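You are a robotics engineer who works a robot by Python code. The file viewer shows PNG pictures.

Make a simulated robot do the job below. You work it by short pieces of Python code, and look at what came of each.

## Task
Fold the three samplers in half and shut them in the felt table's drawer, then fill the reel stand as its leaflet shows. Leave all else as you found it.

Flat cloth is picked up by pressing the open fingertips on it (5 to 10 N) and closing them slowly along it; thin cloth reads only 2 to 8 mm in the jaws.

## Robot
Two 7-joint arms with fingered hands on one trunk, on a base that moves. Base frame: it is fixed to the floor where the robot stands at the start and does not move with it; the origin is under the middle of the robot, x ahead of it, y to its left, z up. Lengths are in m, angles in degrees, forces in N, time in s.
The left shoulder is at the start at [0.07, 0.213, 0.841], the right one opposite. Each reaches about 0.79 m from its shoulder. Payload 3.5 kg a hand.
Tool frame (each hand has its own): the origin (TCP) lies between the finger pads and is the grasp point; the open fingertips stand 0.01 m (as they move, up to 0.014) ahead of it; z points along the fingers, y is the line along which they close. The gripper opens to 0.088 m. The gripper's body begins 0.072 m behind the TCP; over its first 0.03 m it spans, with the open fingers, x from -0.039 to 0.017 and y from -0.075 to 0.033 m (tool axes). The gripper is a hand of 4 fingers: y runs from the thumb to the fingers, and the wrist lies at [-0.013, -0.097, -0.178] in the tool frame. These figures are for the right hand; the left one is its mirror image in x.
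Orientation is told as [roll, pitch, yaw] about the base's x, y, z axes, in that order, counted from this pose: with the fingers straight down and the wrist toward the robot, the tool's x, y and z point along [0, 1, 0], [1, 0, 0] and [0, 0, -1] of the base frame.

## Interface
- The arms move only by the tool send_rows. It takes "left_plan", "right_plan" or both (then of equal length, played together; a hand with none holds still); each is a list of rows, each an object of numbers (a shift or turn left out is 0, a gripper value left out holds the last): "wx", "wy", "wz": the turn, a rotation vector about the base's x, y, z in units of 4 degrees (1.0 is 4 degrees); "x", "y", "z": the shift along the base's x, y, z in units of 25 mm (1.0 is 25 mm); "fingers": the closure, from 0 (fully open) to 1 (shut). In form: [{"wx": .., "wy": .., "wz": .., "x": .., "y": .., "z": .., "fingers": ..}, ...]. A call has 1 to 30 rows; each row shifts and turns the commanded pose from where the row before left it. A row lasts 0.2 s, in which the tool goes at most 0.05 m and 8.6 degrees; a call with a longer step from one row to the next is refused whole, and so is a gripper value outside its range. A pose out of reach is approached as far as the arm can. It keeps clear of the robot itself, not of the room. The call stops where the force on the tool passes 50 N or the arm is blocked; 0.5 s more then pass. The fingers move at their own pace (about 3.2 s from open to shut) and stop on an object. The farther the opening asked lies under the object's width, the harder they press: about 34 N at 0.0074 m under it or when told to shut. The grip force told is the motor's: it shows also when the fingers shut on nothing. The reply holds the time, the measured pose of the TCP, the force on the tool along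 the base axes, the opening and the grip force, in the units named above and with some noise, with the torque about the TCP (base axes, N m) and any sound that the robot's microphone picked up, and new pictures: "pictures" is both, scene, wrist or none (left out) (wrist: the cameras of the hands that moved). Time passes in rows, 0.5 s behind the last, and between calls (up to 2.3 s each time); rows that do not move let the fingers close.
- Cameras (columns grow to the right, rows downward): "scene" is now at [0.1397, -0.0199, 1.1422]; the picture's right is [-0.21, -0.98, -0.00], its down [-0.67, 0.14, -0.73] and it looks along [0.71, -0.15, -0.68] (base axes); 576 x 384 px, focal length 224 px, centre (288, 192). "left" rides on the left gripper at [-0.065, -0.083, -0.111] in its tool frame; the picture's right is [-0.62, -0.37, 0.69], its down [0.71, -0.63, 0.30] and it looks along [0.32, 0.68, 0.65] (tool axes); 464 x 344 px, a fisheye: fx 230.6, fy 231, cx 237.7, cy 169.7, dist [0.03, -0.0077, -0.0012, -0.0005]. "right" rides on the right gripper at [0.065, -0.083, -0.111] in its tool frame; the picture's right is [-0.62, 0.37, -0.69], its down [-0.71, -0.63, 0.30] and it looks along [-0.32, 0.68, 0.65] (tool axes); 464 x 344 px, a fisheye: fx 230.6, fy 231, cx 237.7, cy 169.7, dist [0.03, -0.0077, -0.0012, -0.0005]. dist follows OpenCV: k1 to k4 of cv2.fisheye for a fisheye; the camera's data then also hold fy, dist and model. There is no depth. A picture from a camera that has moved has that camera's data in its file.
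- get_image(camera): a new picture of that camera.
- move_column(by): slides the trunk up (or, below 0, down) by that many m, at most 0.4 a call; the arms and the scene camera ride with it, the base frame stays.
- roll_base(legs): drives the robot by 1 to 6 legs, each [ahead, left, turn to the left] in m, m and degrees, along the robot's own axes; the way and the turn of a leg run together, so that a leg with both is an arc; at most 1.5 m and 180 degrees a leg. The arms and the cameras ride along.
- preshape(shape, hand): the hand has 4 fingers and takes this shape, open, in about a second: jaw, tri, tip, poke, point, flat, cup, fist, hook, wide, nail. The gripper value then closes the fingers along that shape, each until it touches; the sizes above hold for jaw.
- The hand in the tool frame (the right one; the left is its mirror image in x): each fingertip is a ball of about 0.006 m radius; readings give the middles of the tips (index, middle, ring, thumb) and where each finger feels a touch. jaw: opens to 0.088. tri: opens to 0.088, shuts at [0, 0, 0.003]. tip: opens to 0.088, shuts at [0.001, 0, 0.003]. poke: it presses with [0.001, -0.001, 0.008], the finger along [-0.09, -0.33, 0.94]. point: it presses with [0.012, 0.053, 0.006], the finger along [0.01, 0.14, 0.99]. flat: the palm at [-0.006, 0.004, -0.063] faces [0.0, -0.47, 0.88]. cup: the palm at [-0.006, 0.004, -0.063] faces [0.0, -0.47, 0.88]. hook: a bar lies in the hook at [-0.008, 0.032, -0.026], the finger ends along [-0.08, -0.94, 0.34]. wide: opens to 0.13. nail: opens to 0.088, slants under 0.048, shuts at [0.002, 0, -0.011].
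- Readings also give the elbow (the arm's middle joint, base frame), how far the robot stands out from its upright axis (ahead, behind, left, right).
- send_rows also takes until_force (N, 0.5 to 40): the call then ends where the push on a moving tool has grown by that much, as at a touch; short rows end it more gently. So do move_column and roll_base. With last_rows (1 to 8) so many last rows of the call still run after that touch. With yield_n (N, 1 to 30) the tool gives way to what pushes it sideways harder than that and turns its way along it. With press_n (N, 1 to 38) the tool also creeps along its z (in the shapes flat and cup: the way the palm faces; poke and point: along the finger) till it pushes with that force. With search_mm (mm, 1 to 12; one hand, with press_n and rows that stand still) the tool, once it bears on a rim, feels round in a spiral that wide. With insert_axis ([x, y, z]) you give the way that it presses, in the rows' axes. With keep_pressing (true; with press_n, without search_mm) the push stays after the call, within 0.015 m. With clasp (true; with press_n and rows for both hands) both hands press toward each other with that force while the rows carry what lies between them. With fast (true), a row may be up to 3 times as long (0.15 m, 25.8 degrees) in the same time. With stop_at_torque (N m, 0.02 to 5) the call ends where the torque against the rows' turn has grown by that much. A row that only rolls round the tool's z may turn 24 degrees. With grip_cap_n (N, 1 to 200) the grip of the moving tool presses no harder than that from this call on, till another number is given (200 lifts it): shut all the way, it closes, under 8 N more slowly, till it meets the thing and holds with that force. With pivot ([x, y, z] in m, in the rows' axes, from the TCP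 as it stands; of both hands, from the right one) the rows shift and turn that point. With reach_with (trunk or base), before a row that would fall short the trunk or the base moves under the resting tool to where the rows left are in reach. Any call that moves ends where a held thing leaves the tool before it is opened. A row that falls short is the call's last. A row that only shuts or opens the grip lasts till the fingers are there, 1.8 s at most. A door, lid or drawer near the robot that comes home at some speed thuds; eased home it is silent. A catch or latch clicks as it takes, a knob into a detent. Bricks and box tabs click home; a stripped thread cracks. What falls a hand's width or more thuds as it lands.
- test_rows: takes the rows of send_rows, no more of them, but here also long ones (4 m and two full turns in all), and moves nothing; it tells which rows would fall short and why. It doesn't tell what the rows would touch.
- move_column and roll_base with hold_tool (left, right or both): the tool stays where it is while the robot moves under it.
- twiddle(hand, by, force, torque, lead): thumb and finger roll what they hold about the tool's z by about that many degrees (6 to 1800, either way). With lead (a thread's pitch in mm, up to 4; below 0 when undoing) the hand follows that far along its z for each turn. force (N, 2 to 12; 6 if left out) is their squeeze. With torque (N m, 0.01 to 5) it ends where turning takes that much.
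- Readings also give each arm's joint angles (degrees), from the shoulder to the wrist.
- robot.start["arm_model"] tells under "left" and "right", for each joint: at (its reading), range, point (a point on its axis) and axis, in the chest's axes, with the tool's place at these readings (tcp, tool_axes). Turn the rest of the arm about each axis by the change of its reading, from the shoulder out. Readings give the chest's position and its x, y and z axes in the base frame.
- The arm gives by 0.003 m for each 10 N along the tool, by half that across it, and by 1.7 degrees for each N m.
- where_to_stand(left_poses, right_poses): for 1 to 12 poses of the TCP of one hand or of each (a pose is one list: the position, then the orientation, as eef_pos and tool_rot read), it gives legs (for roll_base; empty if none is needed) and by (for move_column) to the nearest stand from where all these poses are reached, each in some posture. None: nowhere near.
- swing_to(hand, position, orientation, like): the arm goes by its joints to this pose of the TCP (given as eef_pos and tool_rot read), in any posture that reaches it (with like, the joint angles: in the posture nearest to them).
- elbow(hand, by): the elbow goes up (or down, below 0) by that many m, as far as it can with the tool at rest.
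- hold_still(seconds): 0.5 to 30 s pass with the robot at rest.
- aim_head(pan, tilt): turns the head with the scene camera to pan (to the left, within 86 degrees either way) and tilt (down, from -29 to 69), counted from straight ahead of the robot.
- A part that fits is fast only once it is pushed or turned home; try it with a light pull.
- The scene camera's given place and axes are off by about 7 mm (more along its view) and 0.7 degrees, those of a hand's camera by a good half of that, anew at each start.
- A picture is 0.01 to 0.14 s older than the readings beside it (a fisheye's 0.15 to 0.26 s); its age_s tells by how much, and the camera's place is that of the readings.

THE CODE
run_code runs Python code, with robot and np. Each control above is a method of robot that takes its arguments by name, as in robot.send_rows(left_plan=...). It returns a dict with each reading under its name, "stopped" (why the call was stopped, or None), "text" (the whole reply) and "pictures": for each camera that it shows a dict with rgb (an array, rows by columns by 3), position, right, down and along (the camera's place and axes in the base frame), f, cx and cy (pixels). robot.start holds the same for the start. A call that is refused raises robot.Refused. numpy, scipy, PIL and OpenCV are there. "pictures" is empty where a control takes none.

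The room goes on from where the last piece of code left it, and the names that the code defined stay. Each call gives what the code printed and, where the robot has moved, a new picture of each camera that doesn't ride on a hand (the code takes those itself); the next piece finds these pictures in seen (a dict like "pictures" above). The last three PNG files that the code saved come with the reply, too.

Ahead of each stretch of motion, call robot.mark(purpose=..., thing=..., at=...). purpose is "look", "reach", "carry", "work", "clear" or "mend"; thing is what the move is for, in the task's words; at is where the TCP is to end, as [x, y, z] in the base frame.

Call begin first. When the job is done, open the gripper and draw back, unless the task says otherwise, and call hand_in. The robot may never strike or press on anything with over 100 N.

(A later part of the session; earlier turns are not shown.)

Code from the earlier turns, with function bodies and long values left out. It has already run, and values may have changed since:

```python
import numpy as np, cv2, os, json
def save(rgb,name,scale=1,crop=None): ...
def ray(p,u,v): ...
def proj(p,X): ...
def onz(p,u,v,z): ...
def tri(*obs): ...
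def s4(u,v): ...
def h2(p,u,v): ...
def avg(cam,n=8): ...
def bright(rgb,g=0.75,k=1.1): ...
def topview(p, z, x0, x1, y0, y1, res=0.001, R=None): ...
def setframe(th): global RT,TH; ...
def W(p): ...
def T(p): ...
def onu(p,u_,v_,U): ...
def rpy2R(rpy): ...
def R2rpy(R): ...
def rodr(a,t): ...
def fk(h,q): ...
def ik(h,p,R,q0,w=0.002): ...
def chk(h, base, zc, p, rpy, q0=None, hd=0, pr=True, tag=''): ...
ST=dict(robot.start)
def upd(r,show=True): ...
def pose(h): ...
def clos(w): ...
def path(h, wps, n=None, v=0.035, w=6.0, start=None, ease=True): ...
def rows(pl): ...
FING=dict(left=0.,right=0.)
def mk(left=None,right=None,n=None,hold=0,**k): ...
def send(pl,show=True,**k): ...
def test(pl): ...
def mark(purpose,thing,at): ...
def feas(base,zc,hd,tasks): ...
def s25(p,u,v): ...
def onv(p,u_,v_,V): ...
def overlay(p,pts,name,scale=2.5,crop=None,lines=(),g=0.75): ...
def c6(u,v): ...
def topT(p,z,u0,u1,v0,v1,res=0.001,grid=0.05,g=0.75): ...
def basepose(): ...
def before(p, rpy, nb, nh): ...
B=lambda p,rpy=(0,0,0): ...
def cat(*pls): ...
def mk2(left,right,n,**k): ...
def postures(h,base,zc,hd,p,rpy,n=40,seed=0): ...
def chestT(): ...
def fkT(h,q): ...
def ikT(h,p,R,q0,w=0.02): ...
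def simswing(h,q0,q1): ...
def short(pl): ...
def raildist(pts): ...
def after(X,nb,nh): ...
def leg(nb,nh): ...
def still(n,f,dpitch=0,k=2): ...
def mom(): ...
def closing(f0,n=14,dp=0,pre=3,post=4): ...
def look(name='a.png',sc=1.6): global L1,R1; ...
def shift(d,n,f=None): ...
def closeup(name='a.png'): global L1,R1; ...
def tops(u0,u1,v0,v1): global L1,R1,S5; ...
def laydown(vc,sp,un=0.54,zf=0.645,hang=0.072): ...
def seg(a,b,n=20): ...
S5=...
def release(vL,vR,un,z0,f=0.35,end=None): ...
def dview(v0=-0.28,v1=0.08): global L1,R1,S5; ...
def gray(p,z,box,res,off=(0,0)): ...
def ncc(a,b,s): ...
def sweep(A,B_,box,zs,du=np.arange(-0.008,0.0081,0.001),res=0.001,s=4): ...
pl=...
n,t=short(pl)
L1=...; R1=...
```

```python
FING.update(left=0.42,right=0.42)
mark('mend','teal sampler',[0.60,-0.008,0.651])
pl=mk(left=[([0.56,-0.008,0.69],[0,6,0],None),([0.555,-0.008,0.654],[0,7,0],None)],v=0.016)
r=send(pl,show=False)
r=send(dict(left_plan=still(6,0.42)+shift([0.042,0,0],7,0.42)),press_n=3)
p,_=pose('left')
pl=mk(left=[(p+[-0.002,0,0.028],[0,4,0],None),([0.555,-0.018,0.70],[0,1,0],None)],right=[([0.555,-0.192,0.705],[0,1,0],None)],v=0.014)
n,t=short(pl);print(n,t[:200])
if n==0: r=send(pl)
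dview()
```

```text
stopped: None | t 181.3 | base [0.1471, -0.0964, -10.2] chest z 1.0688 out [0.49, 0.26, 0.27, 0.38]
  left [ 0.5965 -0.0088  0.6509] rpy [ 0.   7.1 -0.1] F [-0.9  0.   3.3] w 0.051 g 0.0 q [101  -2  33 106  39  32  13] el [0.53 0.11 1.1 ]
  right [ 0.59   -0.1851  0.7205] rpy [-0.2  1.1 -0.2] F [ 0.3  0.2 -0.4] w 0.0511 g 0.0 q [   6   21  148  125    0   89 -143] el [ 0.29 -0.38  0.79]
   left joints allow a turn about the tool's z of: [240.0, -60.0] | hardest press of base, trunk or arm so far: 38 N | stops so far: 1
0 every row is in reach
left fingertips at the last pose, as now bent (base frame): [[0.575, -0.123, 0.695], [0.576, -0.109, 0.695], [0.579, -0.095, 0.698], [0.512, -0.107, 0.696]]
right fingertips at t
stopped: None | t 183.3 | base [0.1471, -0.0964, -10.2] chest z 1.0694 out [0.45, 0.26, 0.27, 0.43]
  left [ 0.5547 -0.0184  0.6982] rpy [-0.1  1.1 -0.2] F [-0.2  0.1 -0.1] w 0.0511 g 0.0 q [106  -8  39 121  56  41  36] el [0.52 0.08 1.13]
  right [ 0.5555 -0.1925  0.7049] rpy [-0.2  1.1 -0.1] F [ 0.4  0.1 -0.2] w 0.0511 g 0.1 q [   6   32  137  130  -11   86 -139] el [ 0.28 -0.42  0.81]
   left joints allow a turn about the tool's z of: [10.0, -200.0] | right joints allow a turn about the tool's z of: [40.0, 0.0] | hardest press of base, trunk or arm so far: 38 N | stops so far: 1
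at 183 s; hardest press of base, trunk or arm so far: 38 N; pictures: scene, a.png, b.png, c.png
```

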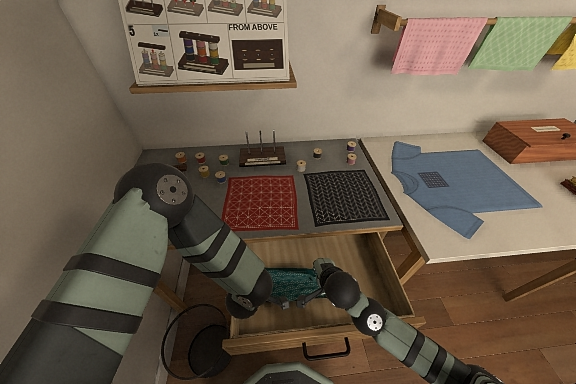

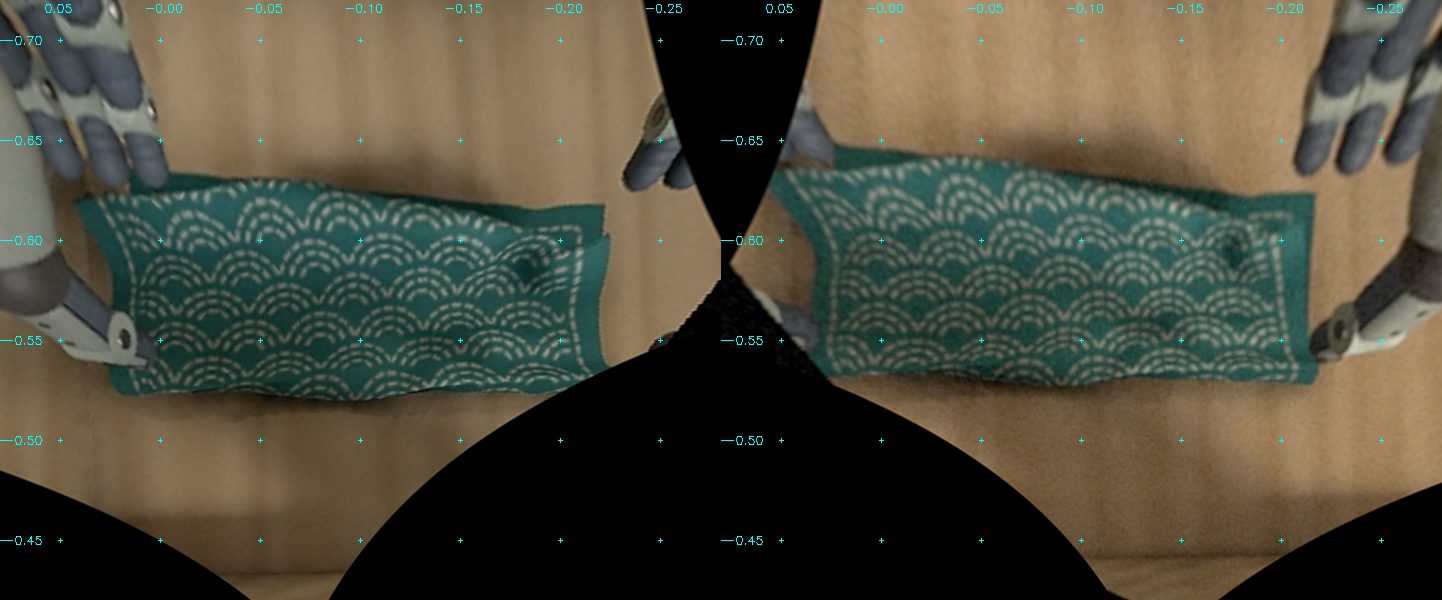

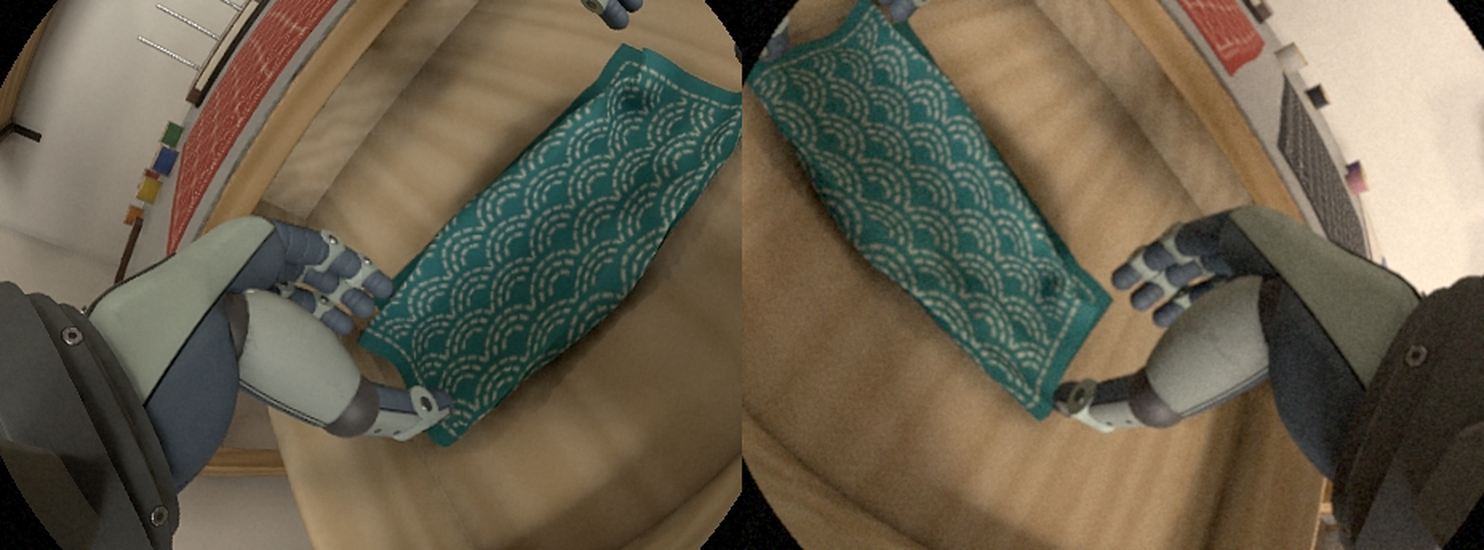

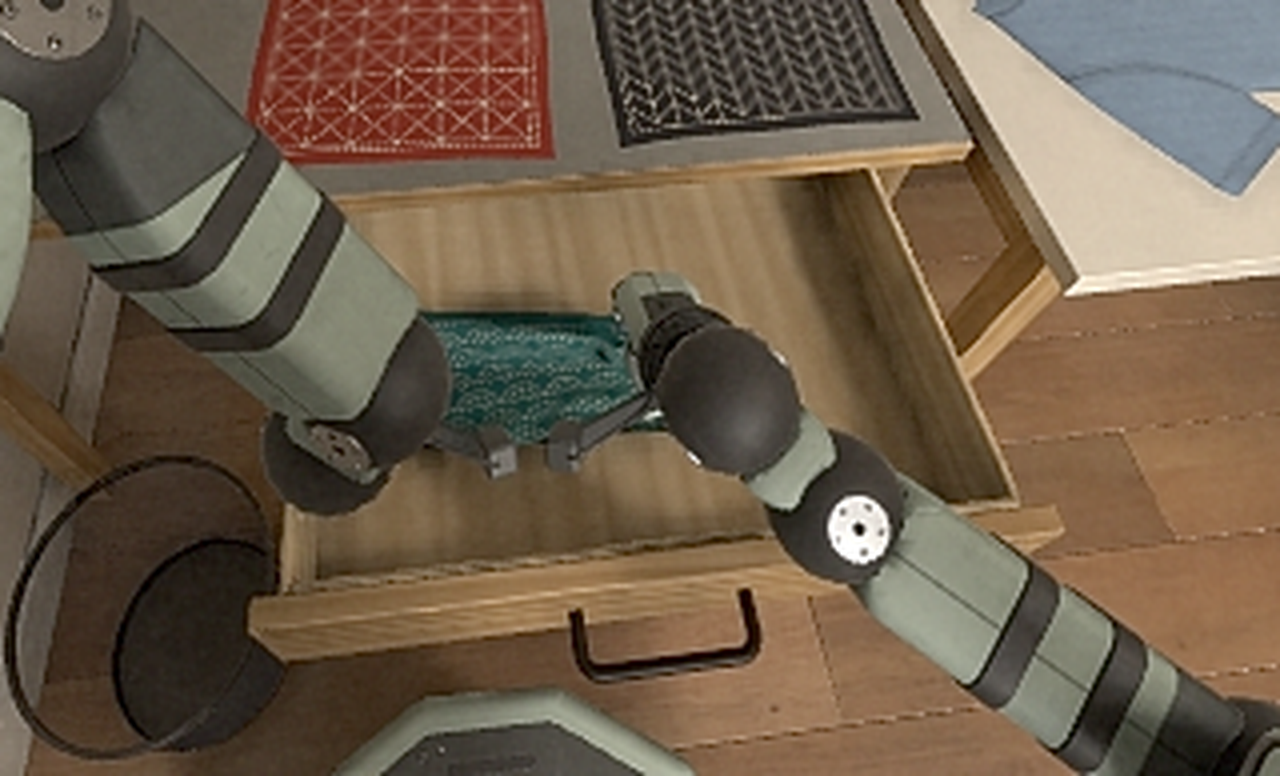

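```python
mark('mend','teal sampler',[0.537,-0.012,0.647])
pl=mk(left=[([0.54,-0.013,0.675],[0,-1,0],None),([0.537,-0.012,0.651],[0,-1.5,0],None)],right=[([0.545,-0.187,0.68],[0,-1,0],None),([0.542,-0.185,0.656],[0,-1.8,0],None)],v=0.012)
r=send(pl,show=False)
r=send(dict(left_plan=still(6,0.42),right_plan=still(6,0.42)),press_n=5);mom()
closeup('c.png')
```

```text
stopped: None | t 187.5 | base [0.1471, -0.0964, -10.2] chest z 1.0687 out [0.43, 0.26, 0.27, 0.47]
  left [ 0.5372 -0.0121  0.6469] rpy [-0.1 -1.3  0.3] F [-0.1  0.6  4.5] w 0.051 g 0.1 q [ 94 -11  35 116  62  50  42] el [0.52 0.07 1.06]
  right [ 0.5413 -0.1836  0.6505] rpy [ 0.2 -1.9  0.1] F [ 1.  -1.1  6.8] w 0.0511 g 0.1 q [  32   45   96  123  -14   77 -108] el [ 0.35 -0.47  0.88]
   left_mean force: [-0.04, 0.03, 2.59] | left_touch: [-, -, -, [-0.0037, -0.0363, 0.0091]] | right_mean force: [0.61, -0.18, 3.25] | right_touch: [-, -, -, [0.0023, -0.0358, 0.0091]] | left joints allow a turn about the tool's z of: [10.0, -210.0] | right joints allow a turn about the tool's z of: [50.0, -130.0] | hardest press of base, trunk or arm so far: 38 N | stops so far: 1
left M [-0.0256  0.1478 -0.03  ] contact u -0.033 v -0.006
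right M [-0.0488  0.1641  0.02  ] contact u -0.025 v -0.007
at 188 s; hardest press of base, trunk or arm so far: 38 N; pictures: scene, c.png
```

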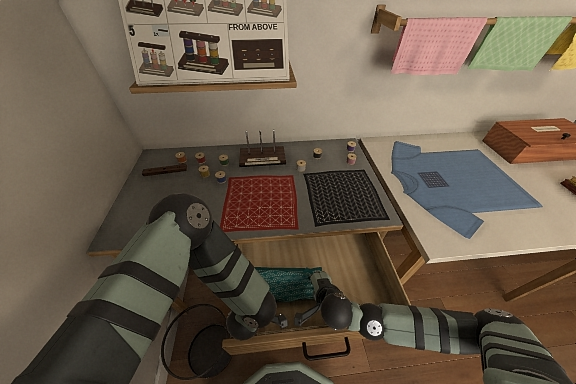

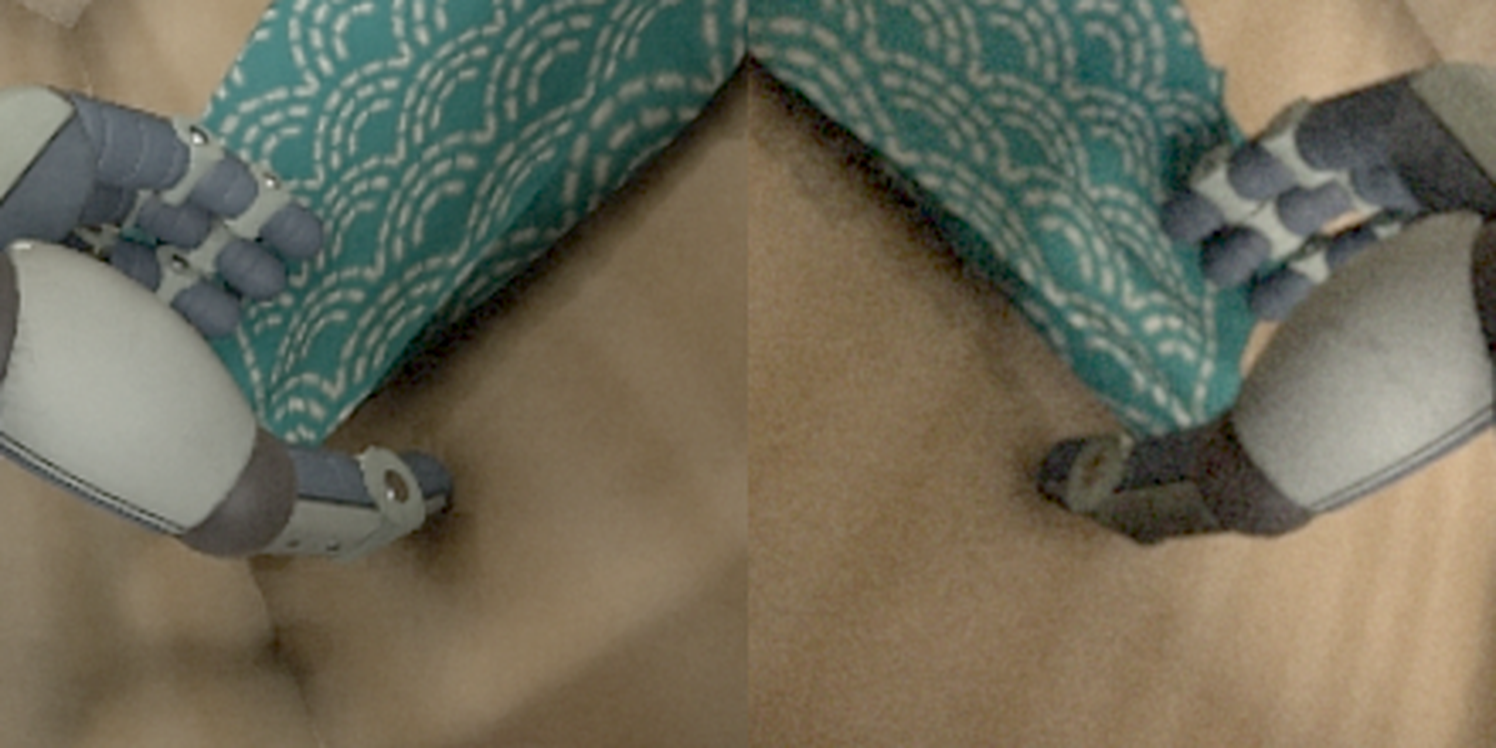

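```python
r=send(dict(left_plan=still(5,0.42,1.4),right_plan=still(5,0.42,1.3)),press_n=5,show=False);mom()
r=send(dict(left_plan=still(17,1.0),right_plan=still(17,1.0)),press_n=5,grip_cap_n=7.5)
mom();print(ST['left_fingertips'],ST['right_fingertips'])
closeup('c.png')
save(np.hstack([topT(L1,0.636,0.42,0.72,-0.28,0.08,0.0005),topT(R1,0.641,0.42,0.72,-0.28,0.08,0.0005)]),'a.png')
```

```text
left M [ 0.0457 -0.2052 -0.03  ] contact u 0.032 v 0.007
right M [-0.0716 -0.1139  0.02  ] contact u 0.026 v -0.017
stopped: None | t 195.0 | base [0.1471, -0.0964, -10.2] chest z 1.0687 out [0.43, 0.26, 0.27, 0.47]
  left [ 0.5366 -0.0128  0.6485] rpy [0.  0.  0.2] F [-1.3 -0.6  5.7] w 0.0 g 7.0 q [ 95 -10  36 116  60  49  39] el [0.52 0.07 1.07]
  right [ 0.5418 -0.1828  0.6516] rpy [ 0.4 -0.8  0.1] F [-0.1  0.7  4.6] w 0.0 g 7.6 q [  24   44  106  123   -9   77 -110] el [ 0.33 -0.47  0.86]
   left_mean force: [-1.38, -0.41, 5.64] | right_mean force: [0.29, 0.66, 4.81] | left joints allow a turn about the tool's z of: [10.0, -210.0] | right joints allow a turn about the tool's z of: [50.0, -120.0] | hardest press of base, trunk or arm so far: 38 N | stops so far: 1
left M [-0.0081 -0.0116 -0.01  ] contact u 0.004 v -0.001
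right M [ 0.03   -0.0557 -0.01  ] contact u 0.012 v 0.007
[[-0.0052, 0.0037, 0.0042], [0.0088, 0.003, 0.0036], [0.0229, -0.0009, 0.0003], [-0.0001, -0.0076, 0.0042]] [[0.005, 0.0062, 0.0045], [-0.0095, 0.0047, 0.003], [-0.0218, -0.0008, -0.0001], [0.002, -0.0076, 0.0028]]
at 195 s; hardest press of base, trunk or arm so far: 38 N; pictures: scene, c.png, a.png
```

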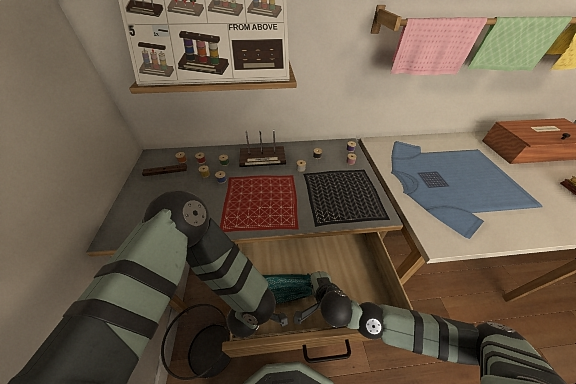

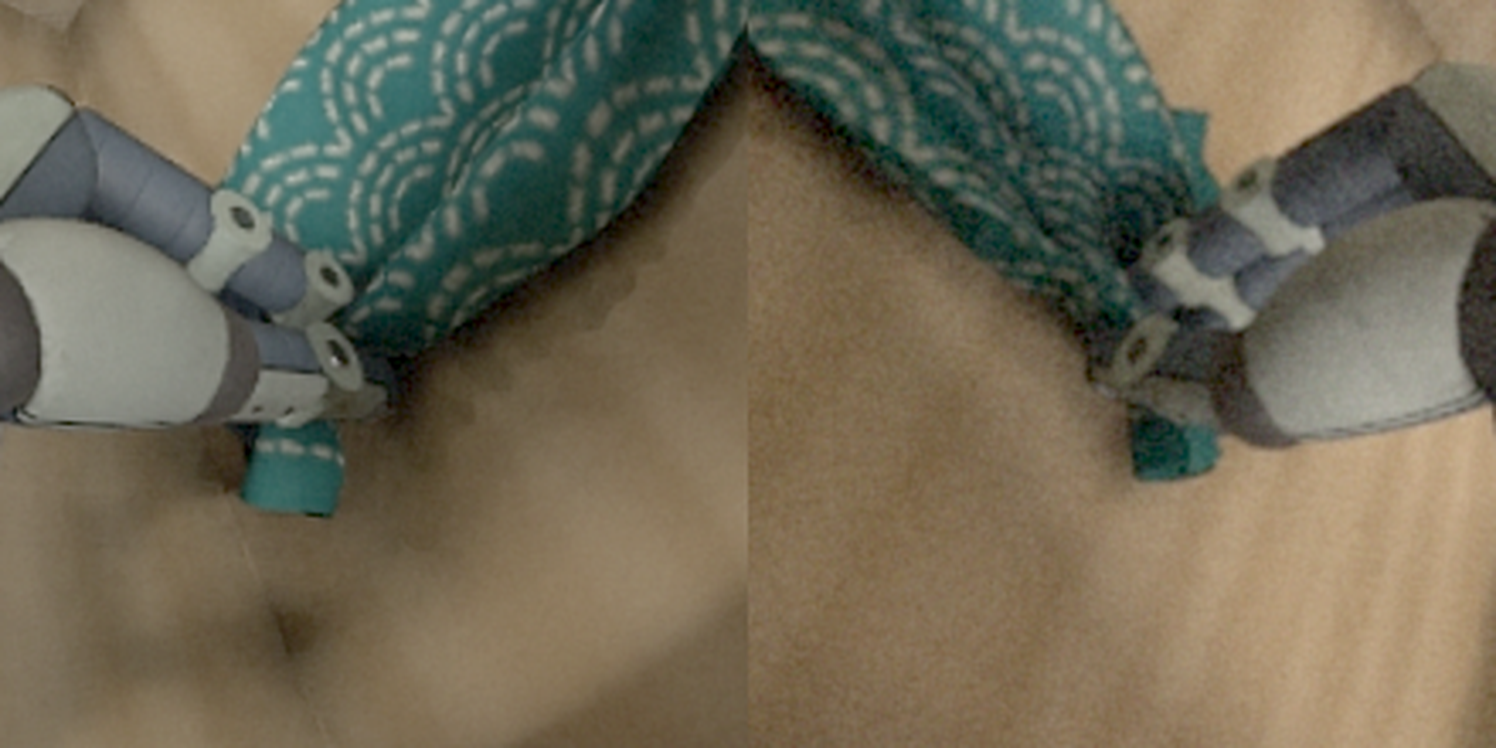

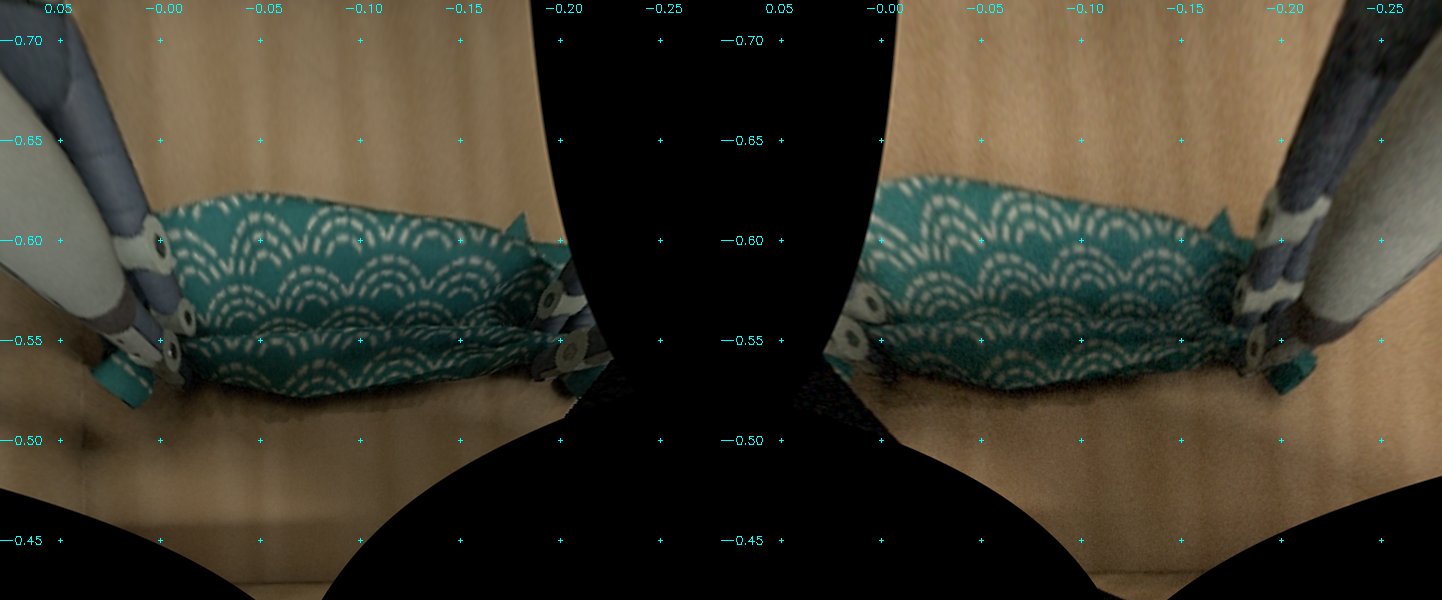

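```python
pl=dict(left_plan=shift([0,0,0.004],2,1.0)+still(1,1.0)+shift([0.012,0,0.03],5,1.0),right_plan=shift([0,0,0.004],2,1.0)+still(1,1.0)+shift([0.009,0,0.03],5,1.0))
mark('mend','teal sampler',[0.60,-0.012,0.77])
r=send(pl);print(ST['left_fingertips'],ST['right_fingertips'])
closeup('c.png');save(np.hstack([bright(L1['rgb']),bright(R1['rgb'])]),'b.png',1.6)
```

```text
stopped: None | t 197.1 | base [0.1471, -0.0964, -10.2] chest z 1.0687 out [0.43, 0.26, 0.27, 0.46]
  left [ 0.5494 -0.0116  0.6815] rpy [0.  0.  0.2] F [-0.1 -1.  -0.1] w 0.0 g 7.1 q [101  -8  38 120  60  45  38] el [0.52 0.08 1.1 ]
  right [ 0.551  -0.1838  0.6824] rpy [ 0.2 -0.7  0. ] F [ 0.2  1.3 -0.7] w 0.0 g 7.7 q [  14   39  124  127   -4   82 -120] el [ 0.3  -0.45  0.84]
   left joints allow a turn about the tool's z of: [10.0, -210.0] | right joints allow a turn about the tool's z of: [40.0, 0.0] | hardest press of base, trunk or arm so far: 38 N | stops so far: 1
[[-0.0062, 0.003, 0.0039], [0.0088, 0.003, 0.0036], [0.0229, -0.0009, 0.0003], [-0.0001, -0.0076, 0.0042]] [[0.005, 0.0062, 0.0045], [-0.0089, 0.0046, 0.0037], [-0.0218, -0.0008, -0.0001], [0.002, -0.0076, 0.0028]]
at 198 s; hardest press of base, trunk or arm so far: 38 N; pictures: scene, c.png, b.png
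```

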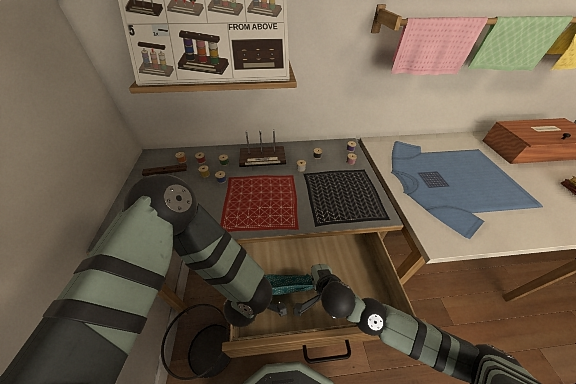

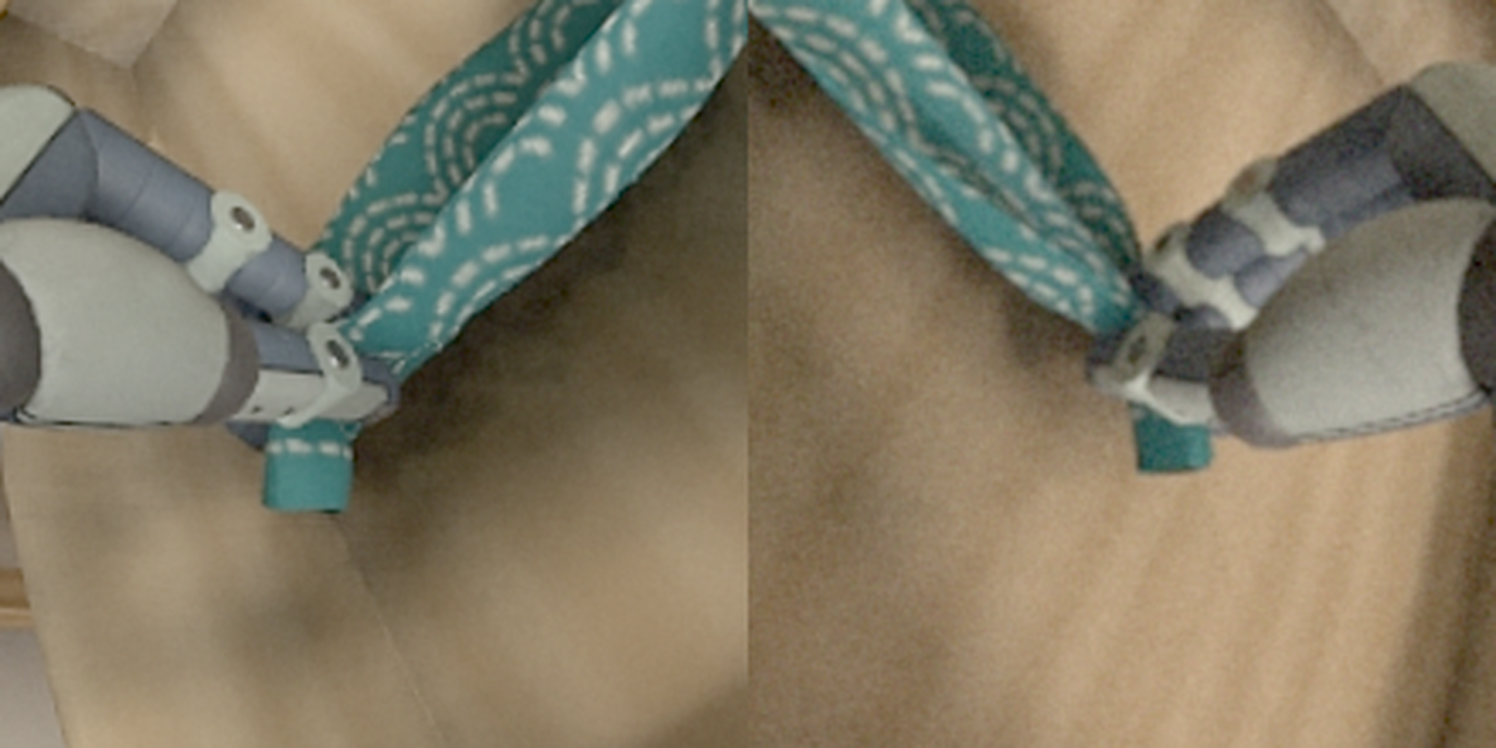

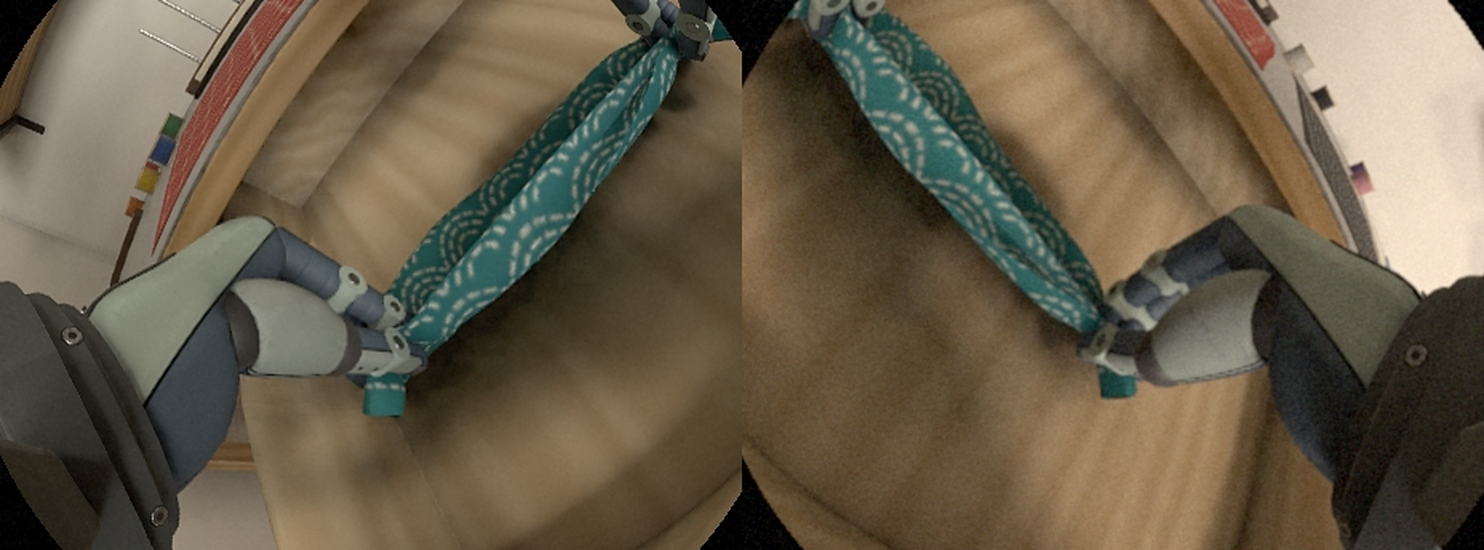

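```python
FING.update(left=1.0,right=1.0)
pl=mk(left=[([0.575,-0.013,0.72],[0,-4,0],None),([0.622,-0.014,0.765],[0,-18,0],None)],right=[([0.576,-0.183,0.724],[0,-4,0],None),([0.622,-0.183,0.769],[0,-18,0],None)],v=0.016,w=4)
n,t=short(pl);print(n,t[:200])
if n==0:
    r=send(pl);closeup('c.png');save(np.hstack([bright(L1['rgb']),bright(R1['rgb'])]),'b.png',1.6)
    S5=avg('scene',1);save(bright(S5['rgb'],0.6),'a.png',10,(230,210,350,300))
```

```text
0 every row is in reach
left fingertips at the last pose, as now bent (base frame): [[0.614, -0.126, 0.762], [0.616, -0.112, 0.762], [0.614, -0.097, 0.765], [0.604, -0.119, 0.759]]
right fingertips at t
stopped: None | t 202.4 | base [0.1471, -0.0964, -10.2] chest z 1.0687 out [0.49, 0.26, 0.28, 0.48]
  left [ 0.6217 -0.0144  0.7649] rpy [  0.2 -17.9   0. ] F [-0.2 -0.3  0.2] w 0.0 g 7.5 q [111 -13  39 122  73  49  52] el [0.51 0.06 1.15]
  right [ 0.6214 -0.1831  0.7684] rpy [ -0.  -17.8   0. ] F [ 0.4  0.7 -0.6] w 0.0 g 7.3 q [ 48  47 100 130   6  82 -91] el [ 0.4  -0.48  0.93]
   left joints allow a turn about the tool's z of: [10.0, -200.0] | right joints allow a turn about the tool's z of: [40.0, -130.0] | hardest press of base, trunk or arm so far: 38 N | stops so far: 1
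at 203 s; hardest press of base, trunk or arm so far: 38 N; pictures: scene, c.png, b.png, a.png
```

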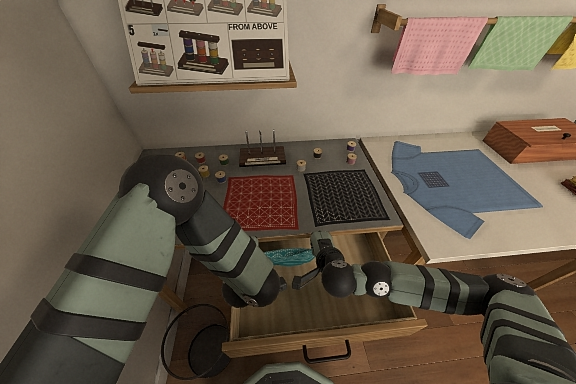

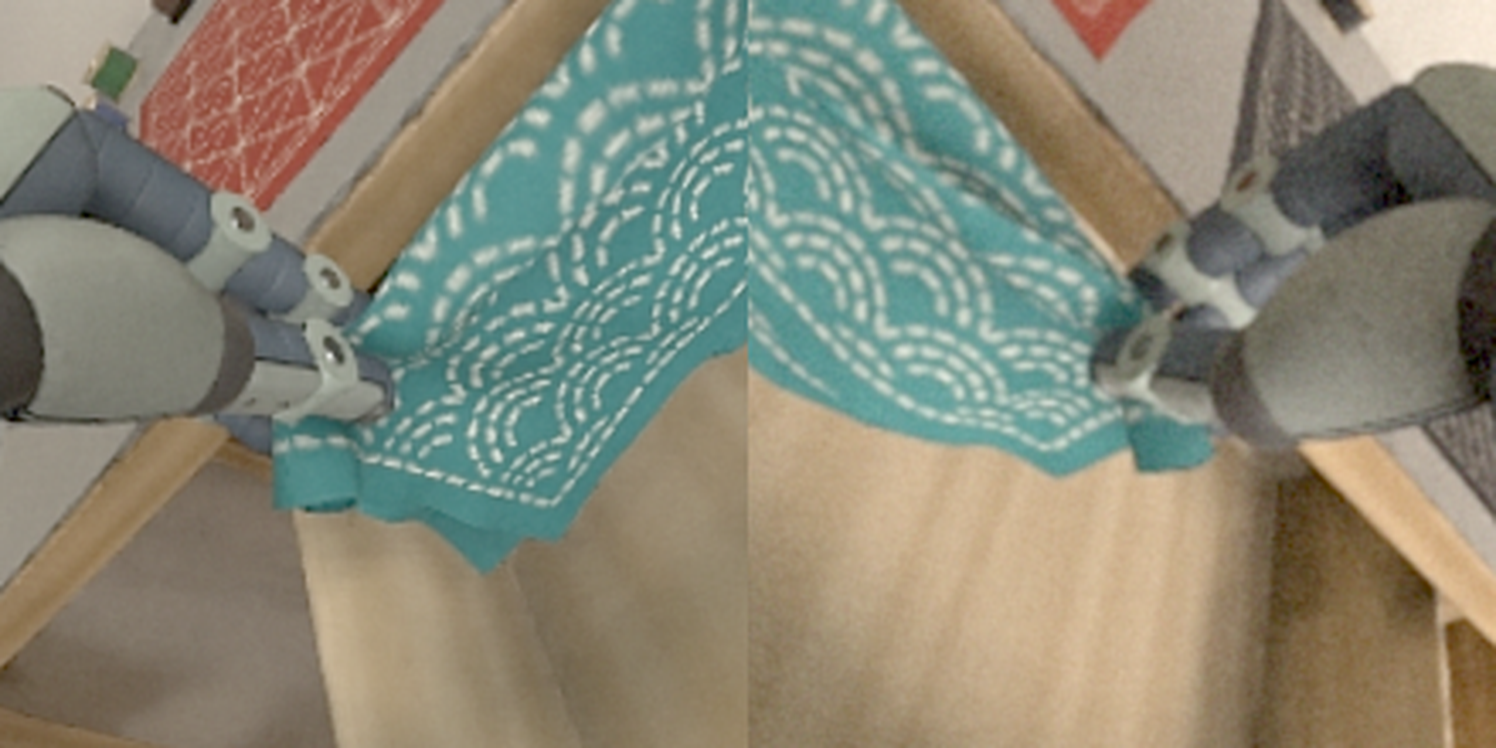

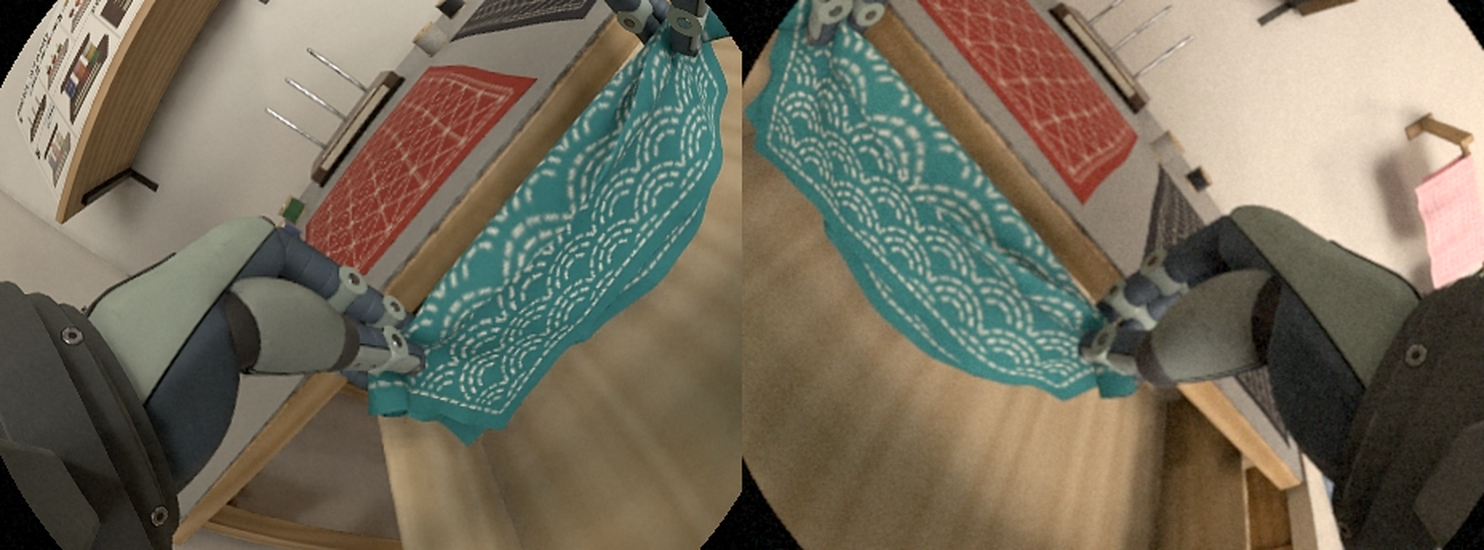

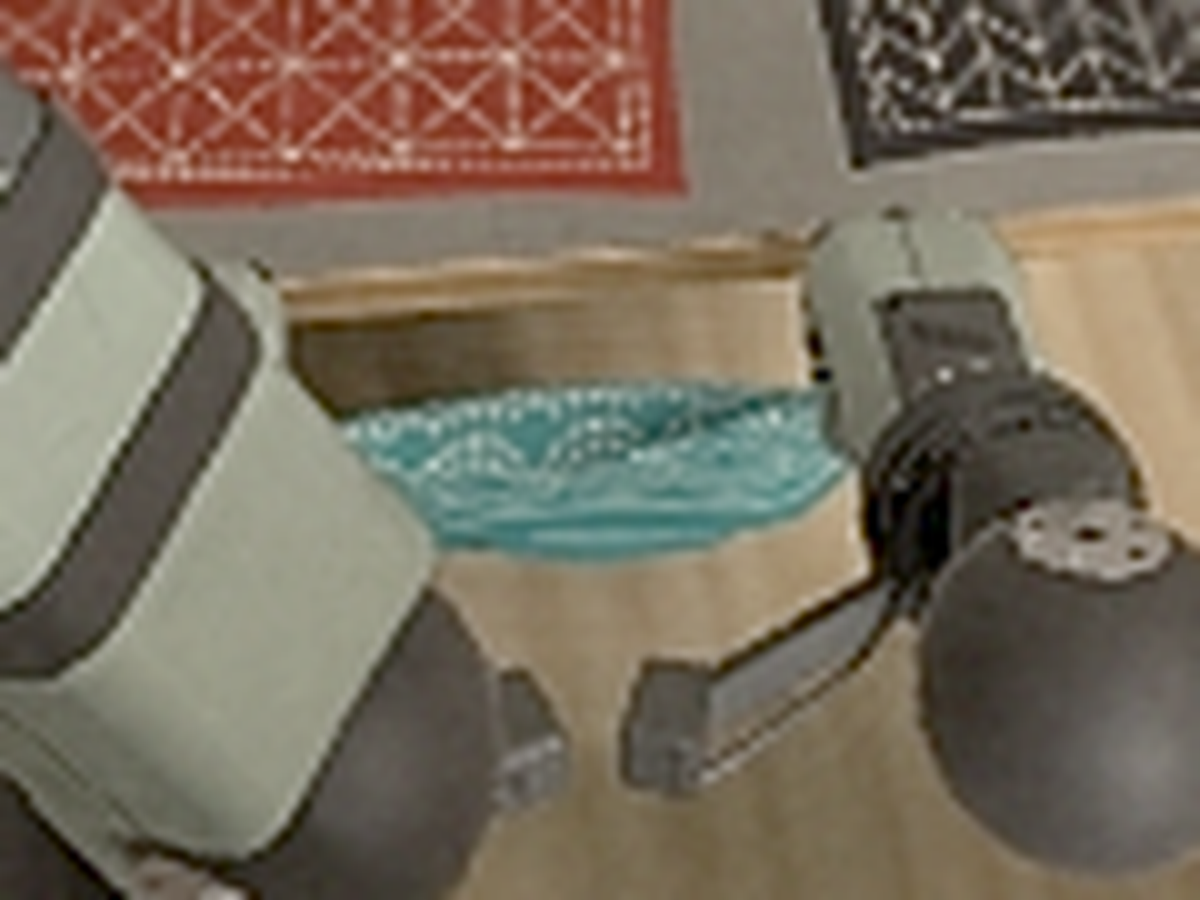

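```python
def hl(u,v): return (L1,(u+.5)/1.6-.5,(v+.5)/1.6-.5)
def hr(u,v): return (R1,(u-742.4+.5)/1.6-.5,(v+.5)/1.6-.5)
for n,a,b in[('near corner L',(505,429),(757,151)),('far corner L',(470,443),(746,119)),('near dash corner L',(501,412),(768,141)),('near corner R',(727,93),(1065,401))]:
    X,e=tri(hl(*a),hr(*b));print(n,T(X),e,onu(*hl(*a),0.625),onu(*hr(*b),0.625))
for n,a in[('near mid',(642,285)),('far mid',(650,298)),('near dash mid',(632,272)),('far dash',(655,270))]: print(n,onu(*hl(*a),0.622),onu(*hl(*a),0.635))
save(bright(L1['rgb'],0.6),'a.png',4.5,(220,0,464,290));save(bright(R1['rgb'],0.6),'b.png',4.5,(0,0,260,270))
```

```text
near corner L [ 0.5936 -0.0175  0.7118] [0.0029, 0.0029] [0.625  0.0091 0.6548] [0.625  0.0147 0.6692]
far corner L [ 0.5962 -0.0001  0.715 ] [0.0023, 0.0023] [0.625  0.0292 0.6665] [0.625  0.0344 0.677 ]
near dash corner L [ 0.5918 -0.0257  0.7264] [0.0025, 0.0025] [ 0.625  -0.0015  0.6728] [0.625  0.0072 0.6842]
near corner R [ 0.6273 -0.2098  0.7121] [0.0022, 0.0022] [ 0.625  -0.2088  0.7114] [ 0.625 -0.207  0.718]
near mid [ 0.622  -0.1061  0.6738] [ 0.635  -0.1091  0.6541]
far mid [ 0.622  -0.1059  0.6589] [ 0.635  -0.1088  0.6375]
near dash mid [ 0.622  -0.1056  0.6884] [ 0.635  -0.1084  0.6704]
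far dash [ 0.622  -0.1166  0.6741] [ 0.635  -0.1207  0.6545]
at 203 s; hardest press of base, trunk or arm so far: 38 N; pictures: a.png, b.png
```

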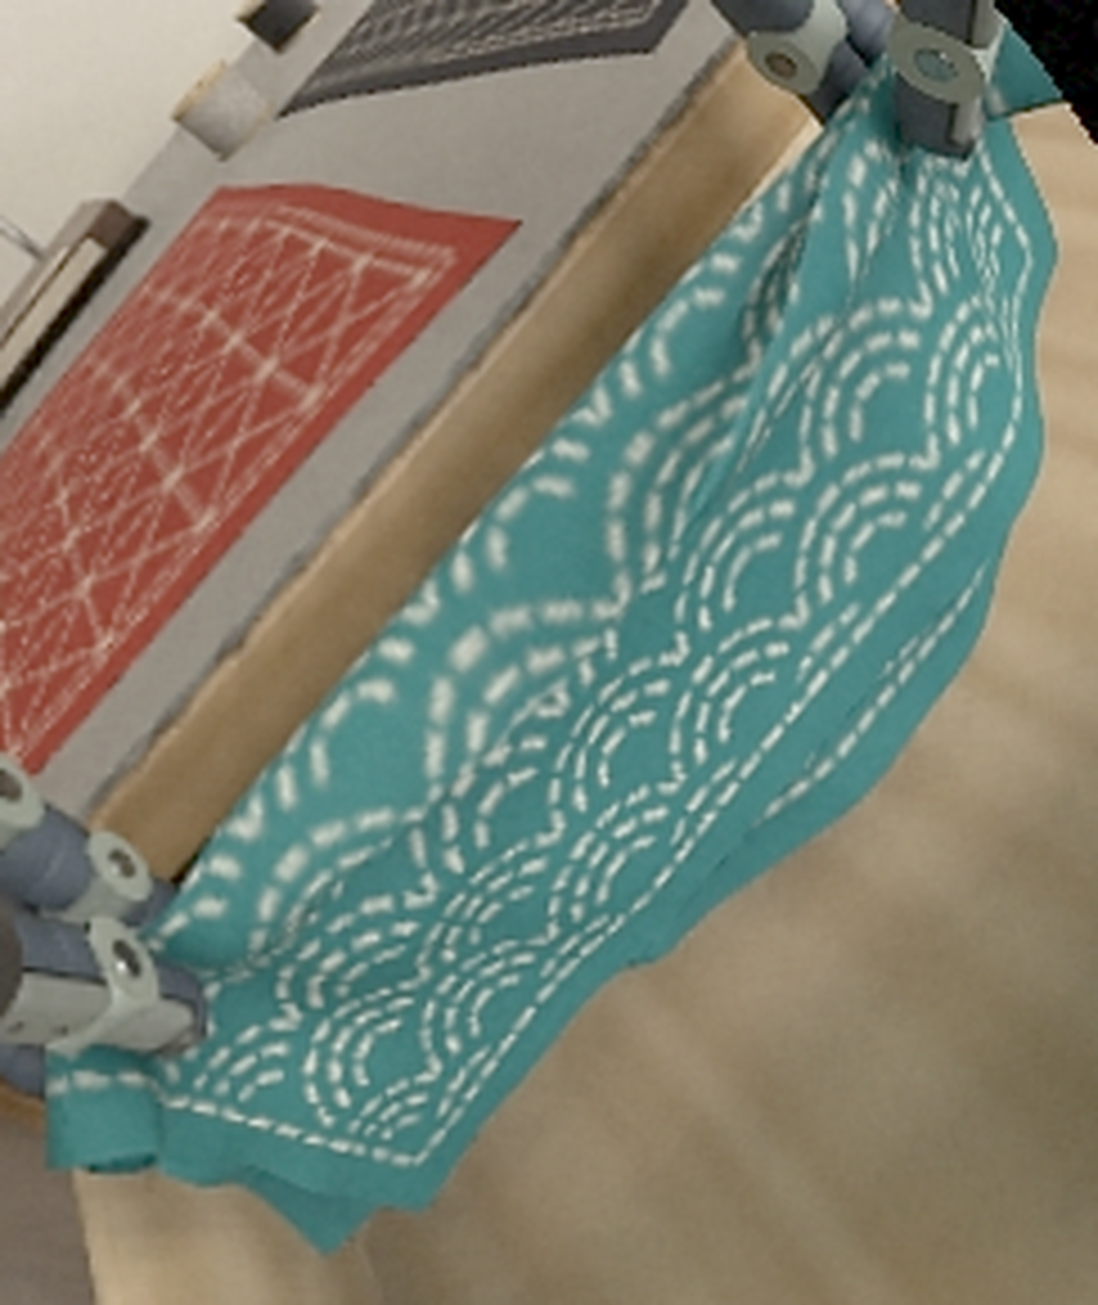

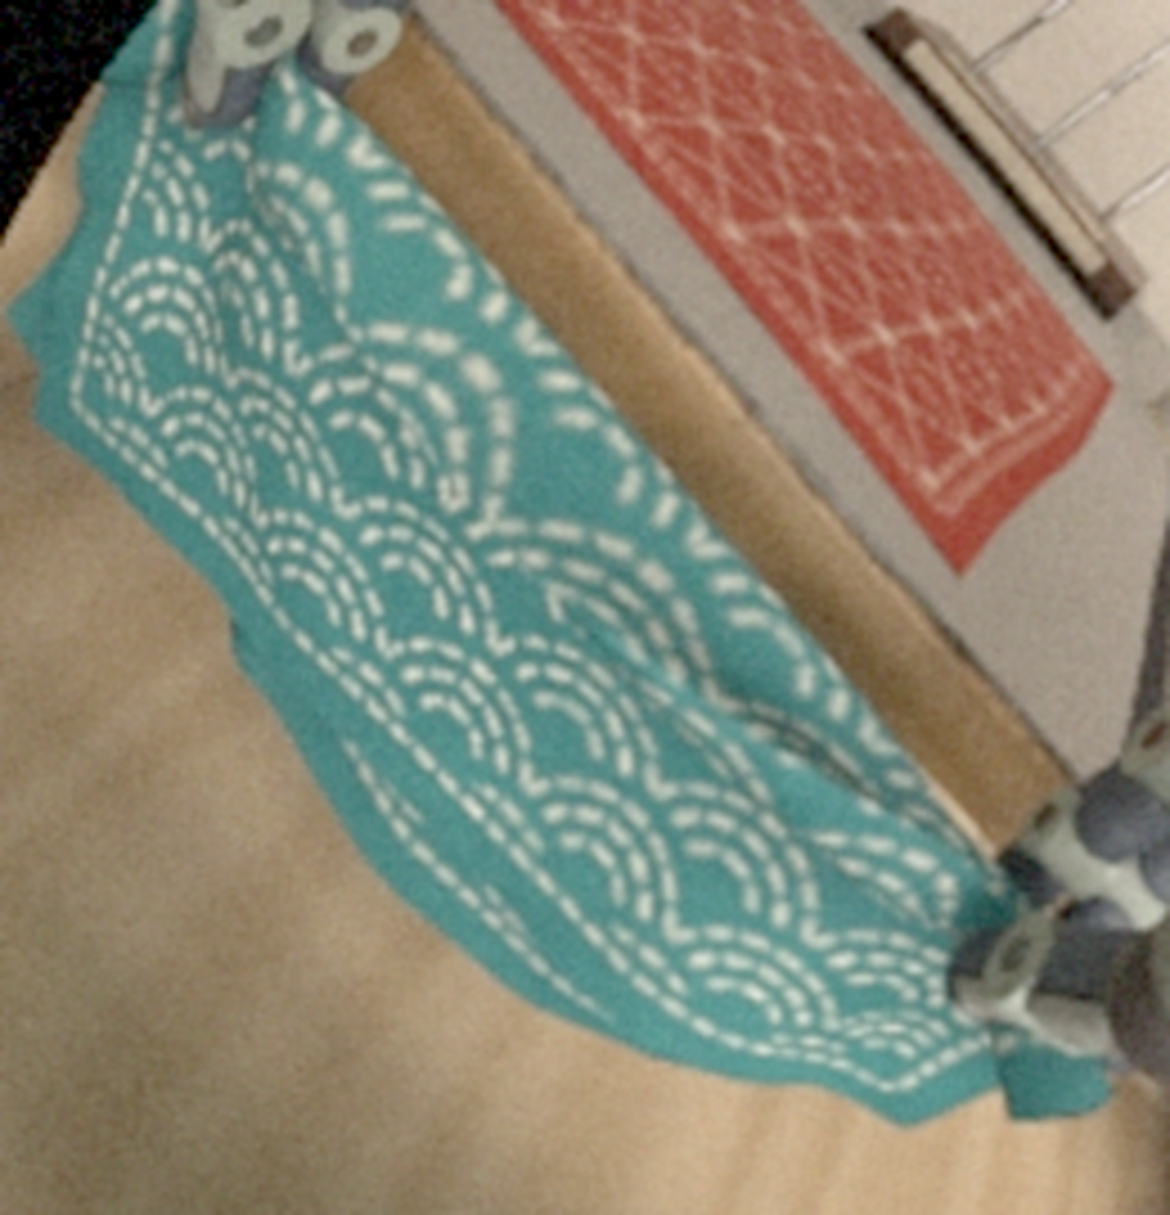

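```python
def laypath(vL,vR,un,zf,hang,u0=0.635,top=None):
    out={}
    for h,v,dz in(('left',vL,-0.004),('right',vR,0)):
        out[h]=([([0.645,v,top+dz],[0,-22,0],1.0)] if top else [])+[([u0,v,zf+hang+0.018+dz],[0,-24,0],1.0),([u0-0.035,v,zf+hang-0.008+dz],[0,-19,0],1.0),([un+0.022,v,zf+0.04+dz],[0,-9,0],1.0),([un,v,zf+0.02+dz],[0,-4,0],1.0)]
    return out
mark('carry','teal sampler',[0.532,-0.014,0.655])
pl=mk(**laypath(-0.014,-0.183,0.532,0.639,0.088),v=0.014)
n,t=short(pl);print(n,t[:200])
if n==0:
    r=send(pl,until_force=5)
    L1=avg('left',1);R1=avg('right',1);save(np.hstack([bright(L1['rgb']),bright(R1['rgb'])]),'d.png',1.6)
    pl=release(-0.014,-0.183,0.537,0.66,f=0.45)
    n,t=short(pl);print(n,t[:300])
    if n==0 and r['stopped'] is None:
        mark('clear','teal sampler',[0.547,-0.014,0.766])
        r=send(pl);dview()
```

```text
0 every row is in reach
left fingertips at the last pose, as now bent (base frame): [[0.524, -0.111, 0.651], [0.527, -0.096, 0.651], [0.525, -0.081, 0.655], [0.516, -0.102, 0.651]]
right fingertips at t
stopped: None | t 210.4 | base [0.1471, -0.0964, -10.2] chest z 1.0691 out [0.43, 0.26, 0.28, 0.48]
  left [ 0.5318 -0.014   0.6547] rpy [ 0.  -4.4 -0.2] F [-0.4 -0.3  0.2] w 0.0 g 7.5 q [ 93 -16  34 118  70  52  53] el [0.51 0.05 1.06]
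  right [ 0.532  -0.1836  0.6597] rpy [ 0.2 -3.9  0. ] F [ 0.2  0.6 -0.6] w 0.0 g 7.8 q [ 50  46  79 127   5  80 -78] el [ 0.4  -0.48  0.92]
   left joints allow a turn about the tool's z of: [10.0, -200.0] | right joints allow a turn about the tool's z of: [50.0, -190.0] | hardest press of base, trunk or arm so far: 38 N | stops so far: 1
0 every row is in reach
left fingertips at the last pose, as now bent (base frame): [[0.537, -0.113, 0.763], [0.539, -0.098, 0.763], [0.538, -0.083, 0.768], [0.528, -0.104, 0.764]]
right fingertips at the last pose, as now bent (base frame): [[0.513, -0.269, 0.767], [0.51, -0.283, 0.767], [0.501, -0.2
stopped: None | t 214.8 | base [0.1471, -0.0964, -10.2] chest z 1.069 out [0.44, 0.26, 0.28, 0.44]
  left [ 0.5454 -0.0136  0.7676] rpy [ 0.   2.2 -0.1] F [-0.2  0.1 -0.1] w 0.0475 g 0.1 q [116  -1  50 132  64  33  39] el [0.51 0.11 1.18]
  right [ 0.5448 -0.182   0.7714] rpy [-0.   1.8  0. ] F [ 0.   0.3 -0.4] w 0.0478 g 0.1 q [  25   37  119  138  -34  103 -146] el [ 0.35 -0.44  0.85]
   left joints allow a turn about the tool's z of: [200.0, -190.0] | right joints allow a turn about the tool's z of: [20.0, 0.0] | hardest press of base, trunk or arm so far: 38 N | stops so far: 1
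at 215 s; hardest press of base, trunk or arm so far: 38 N; pictures: scene, a.png, b.png, c.png
```

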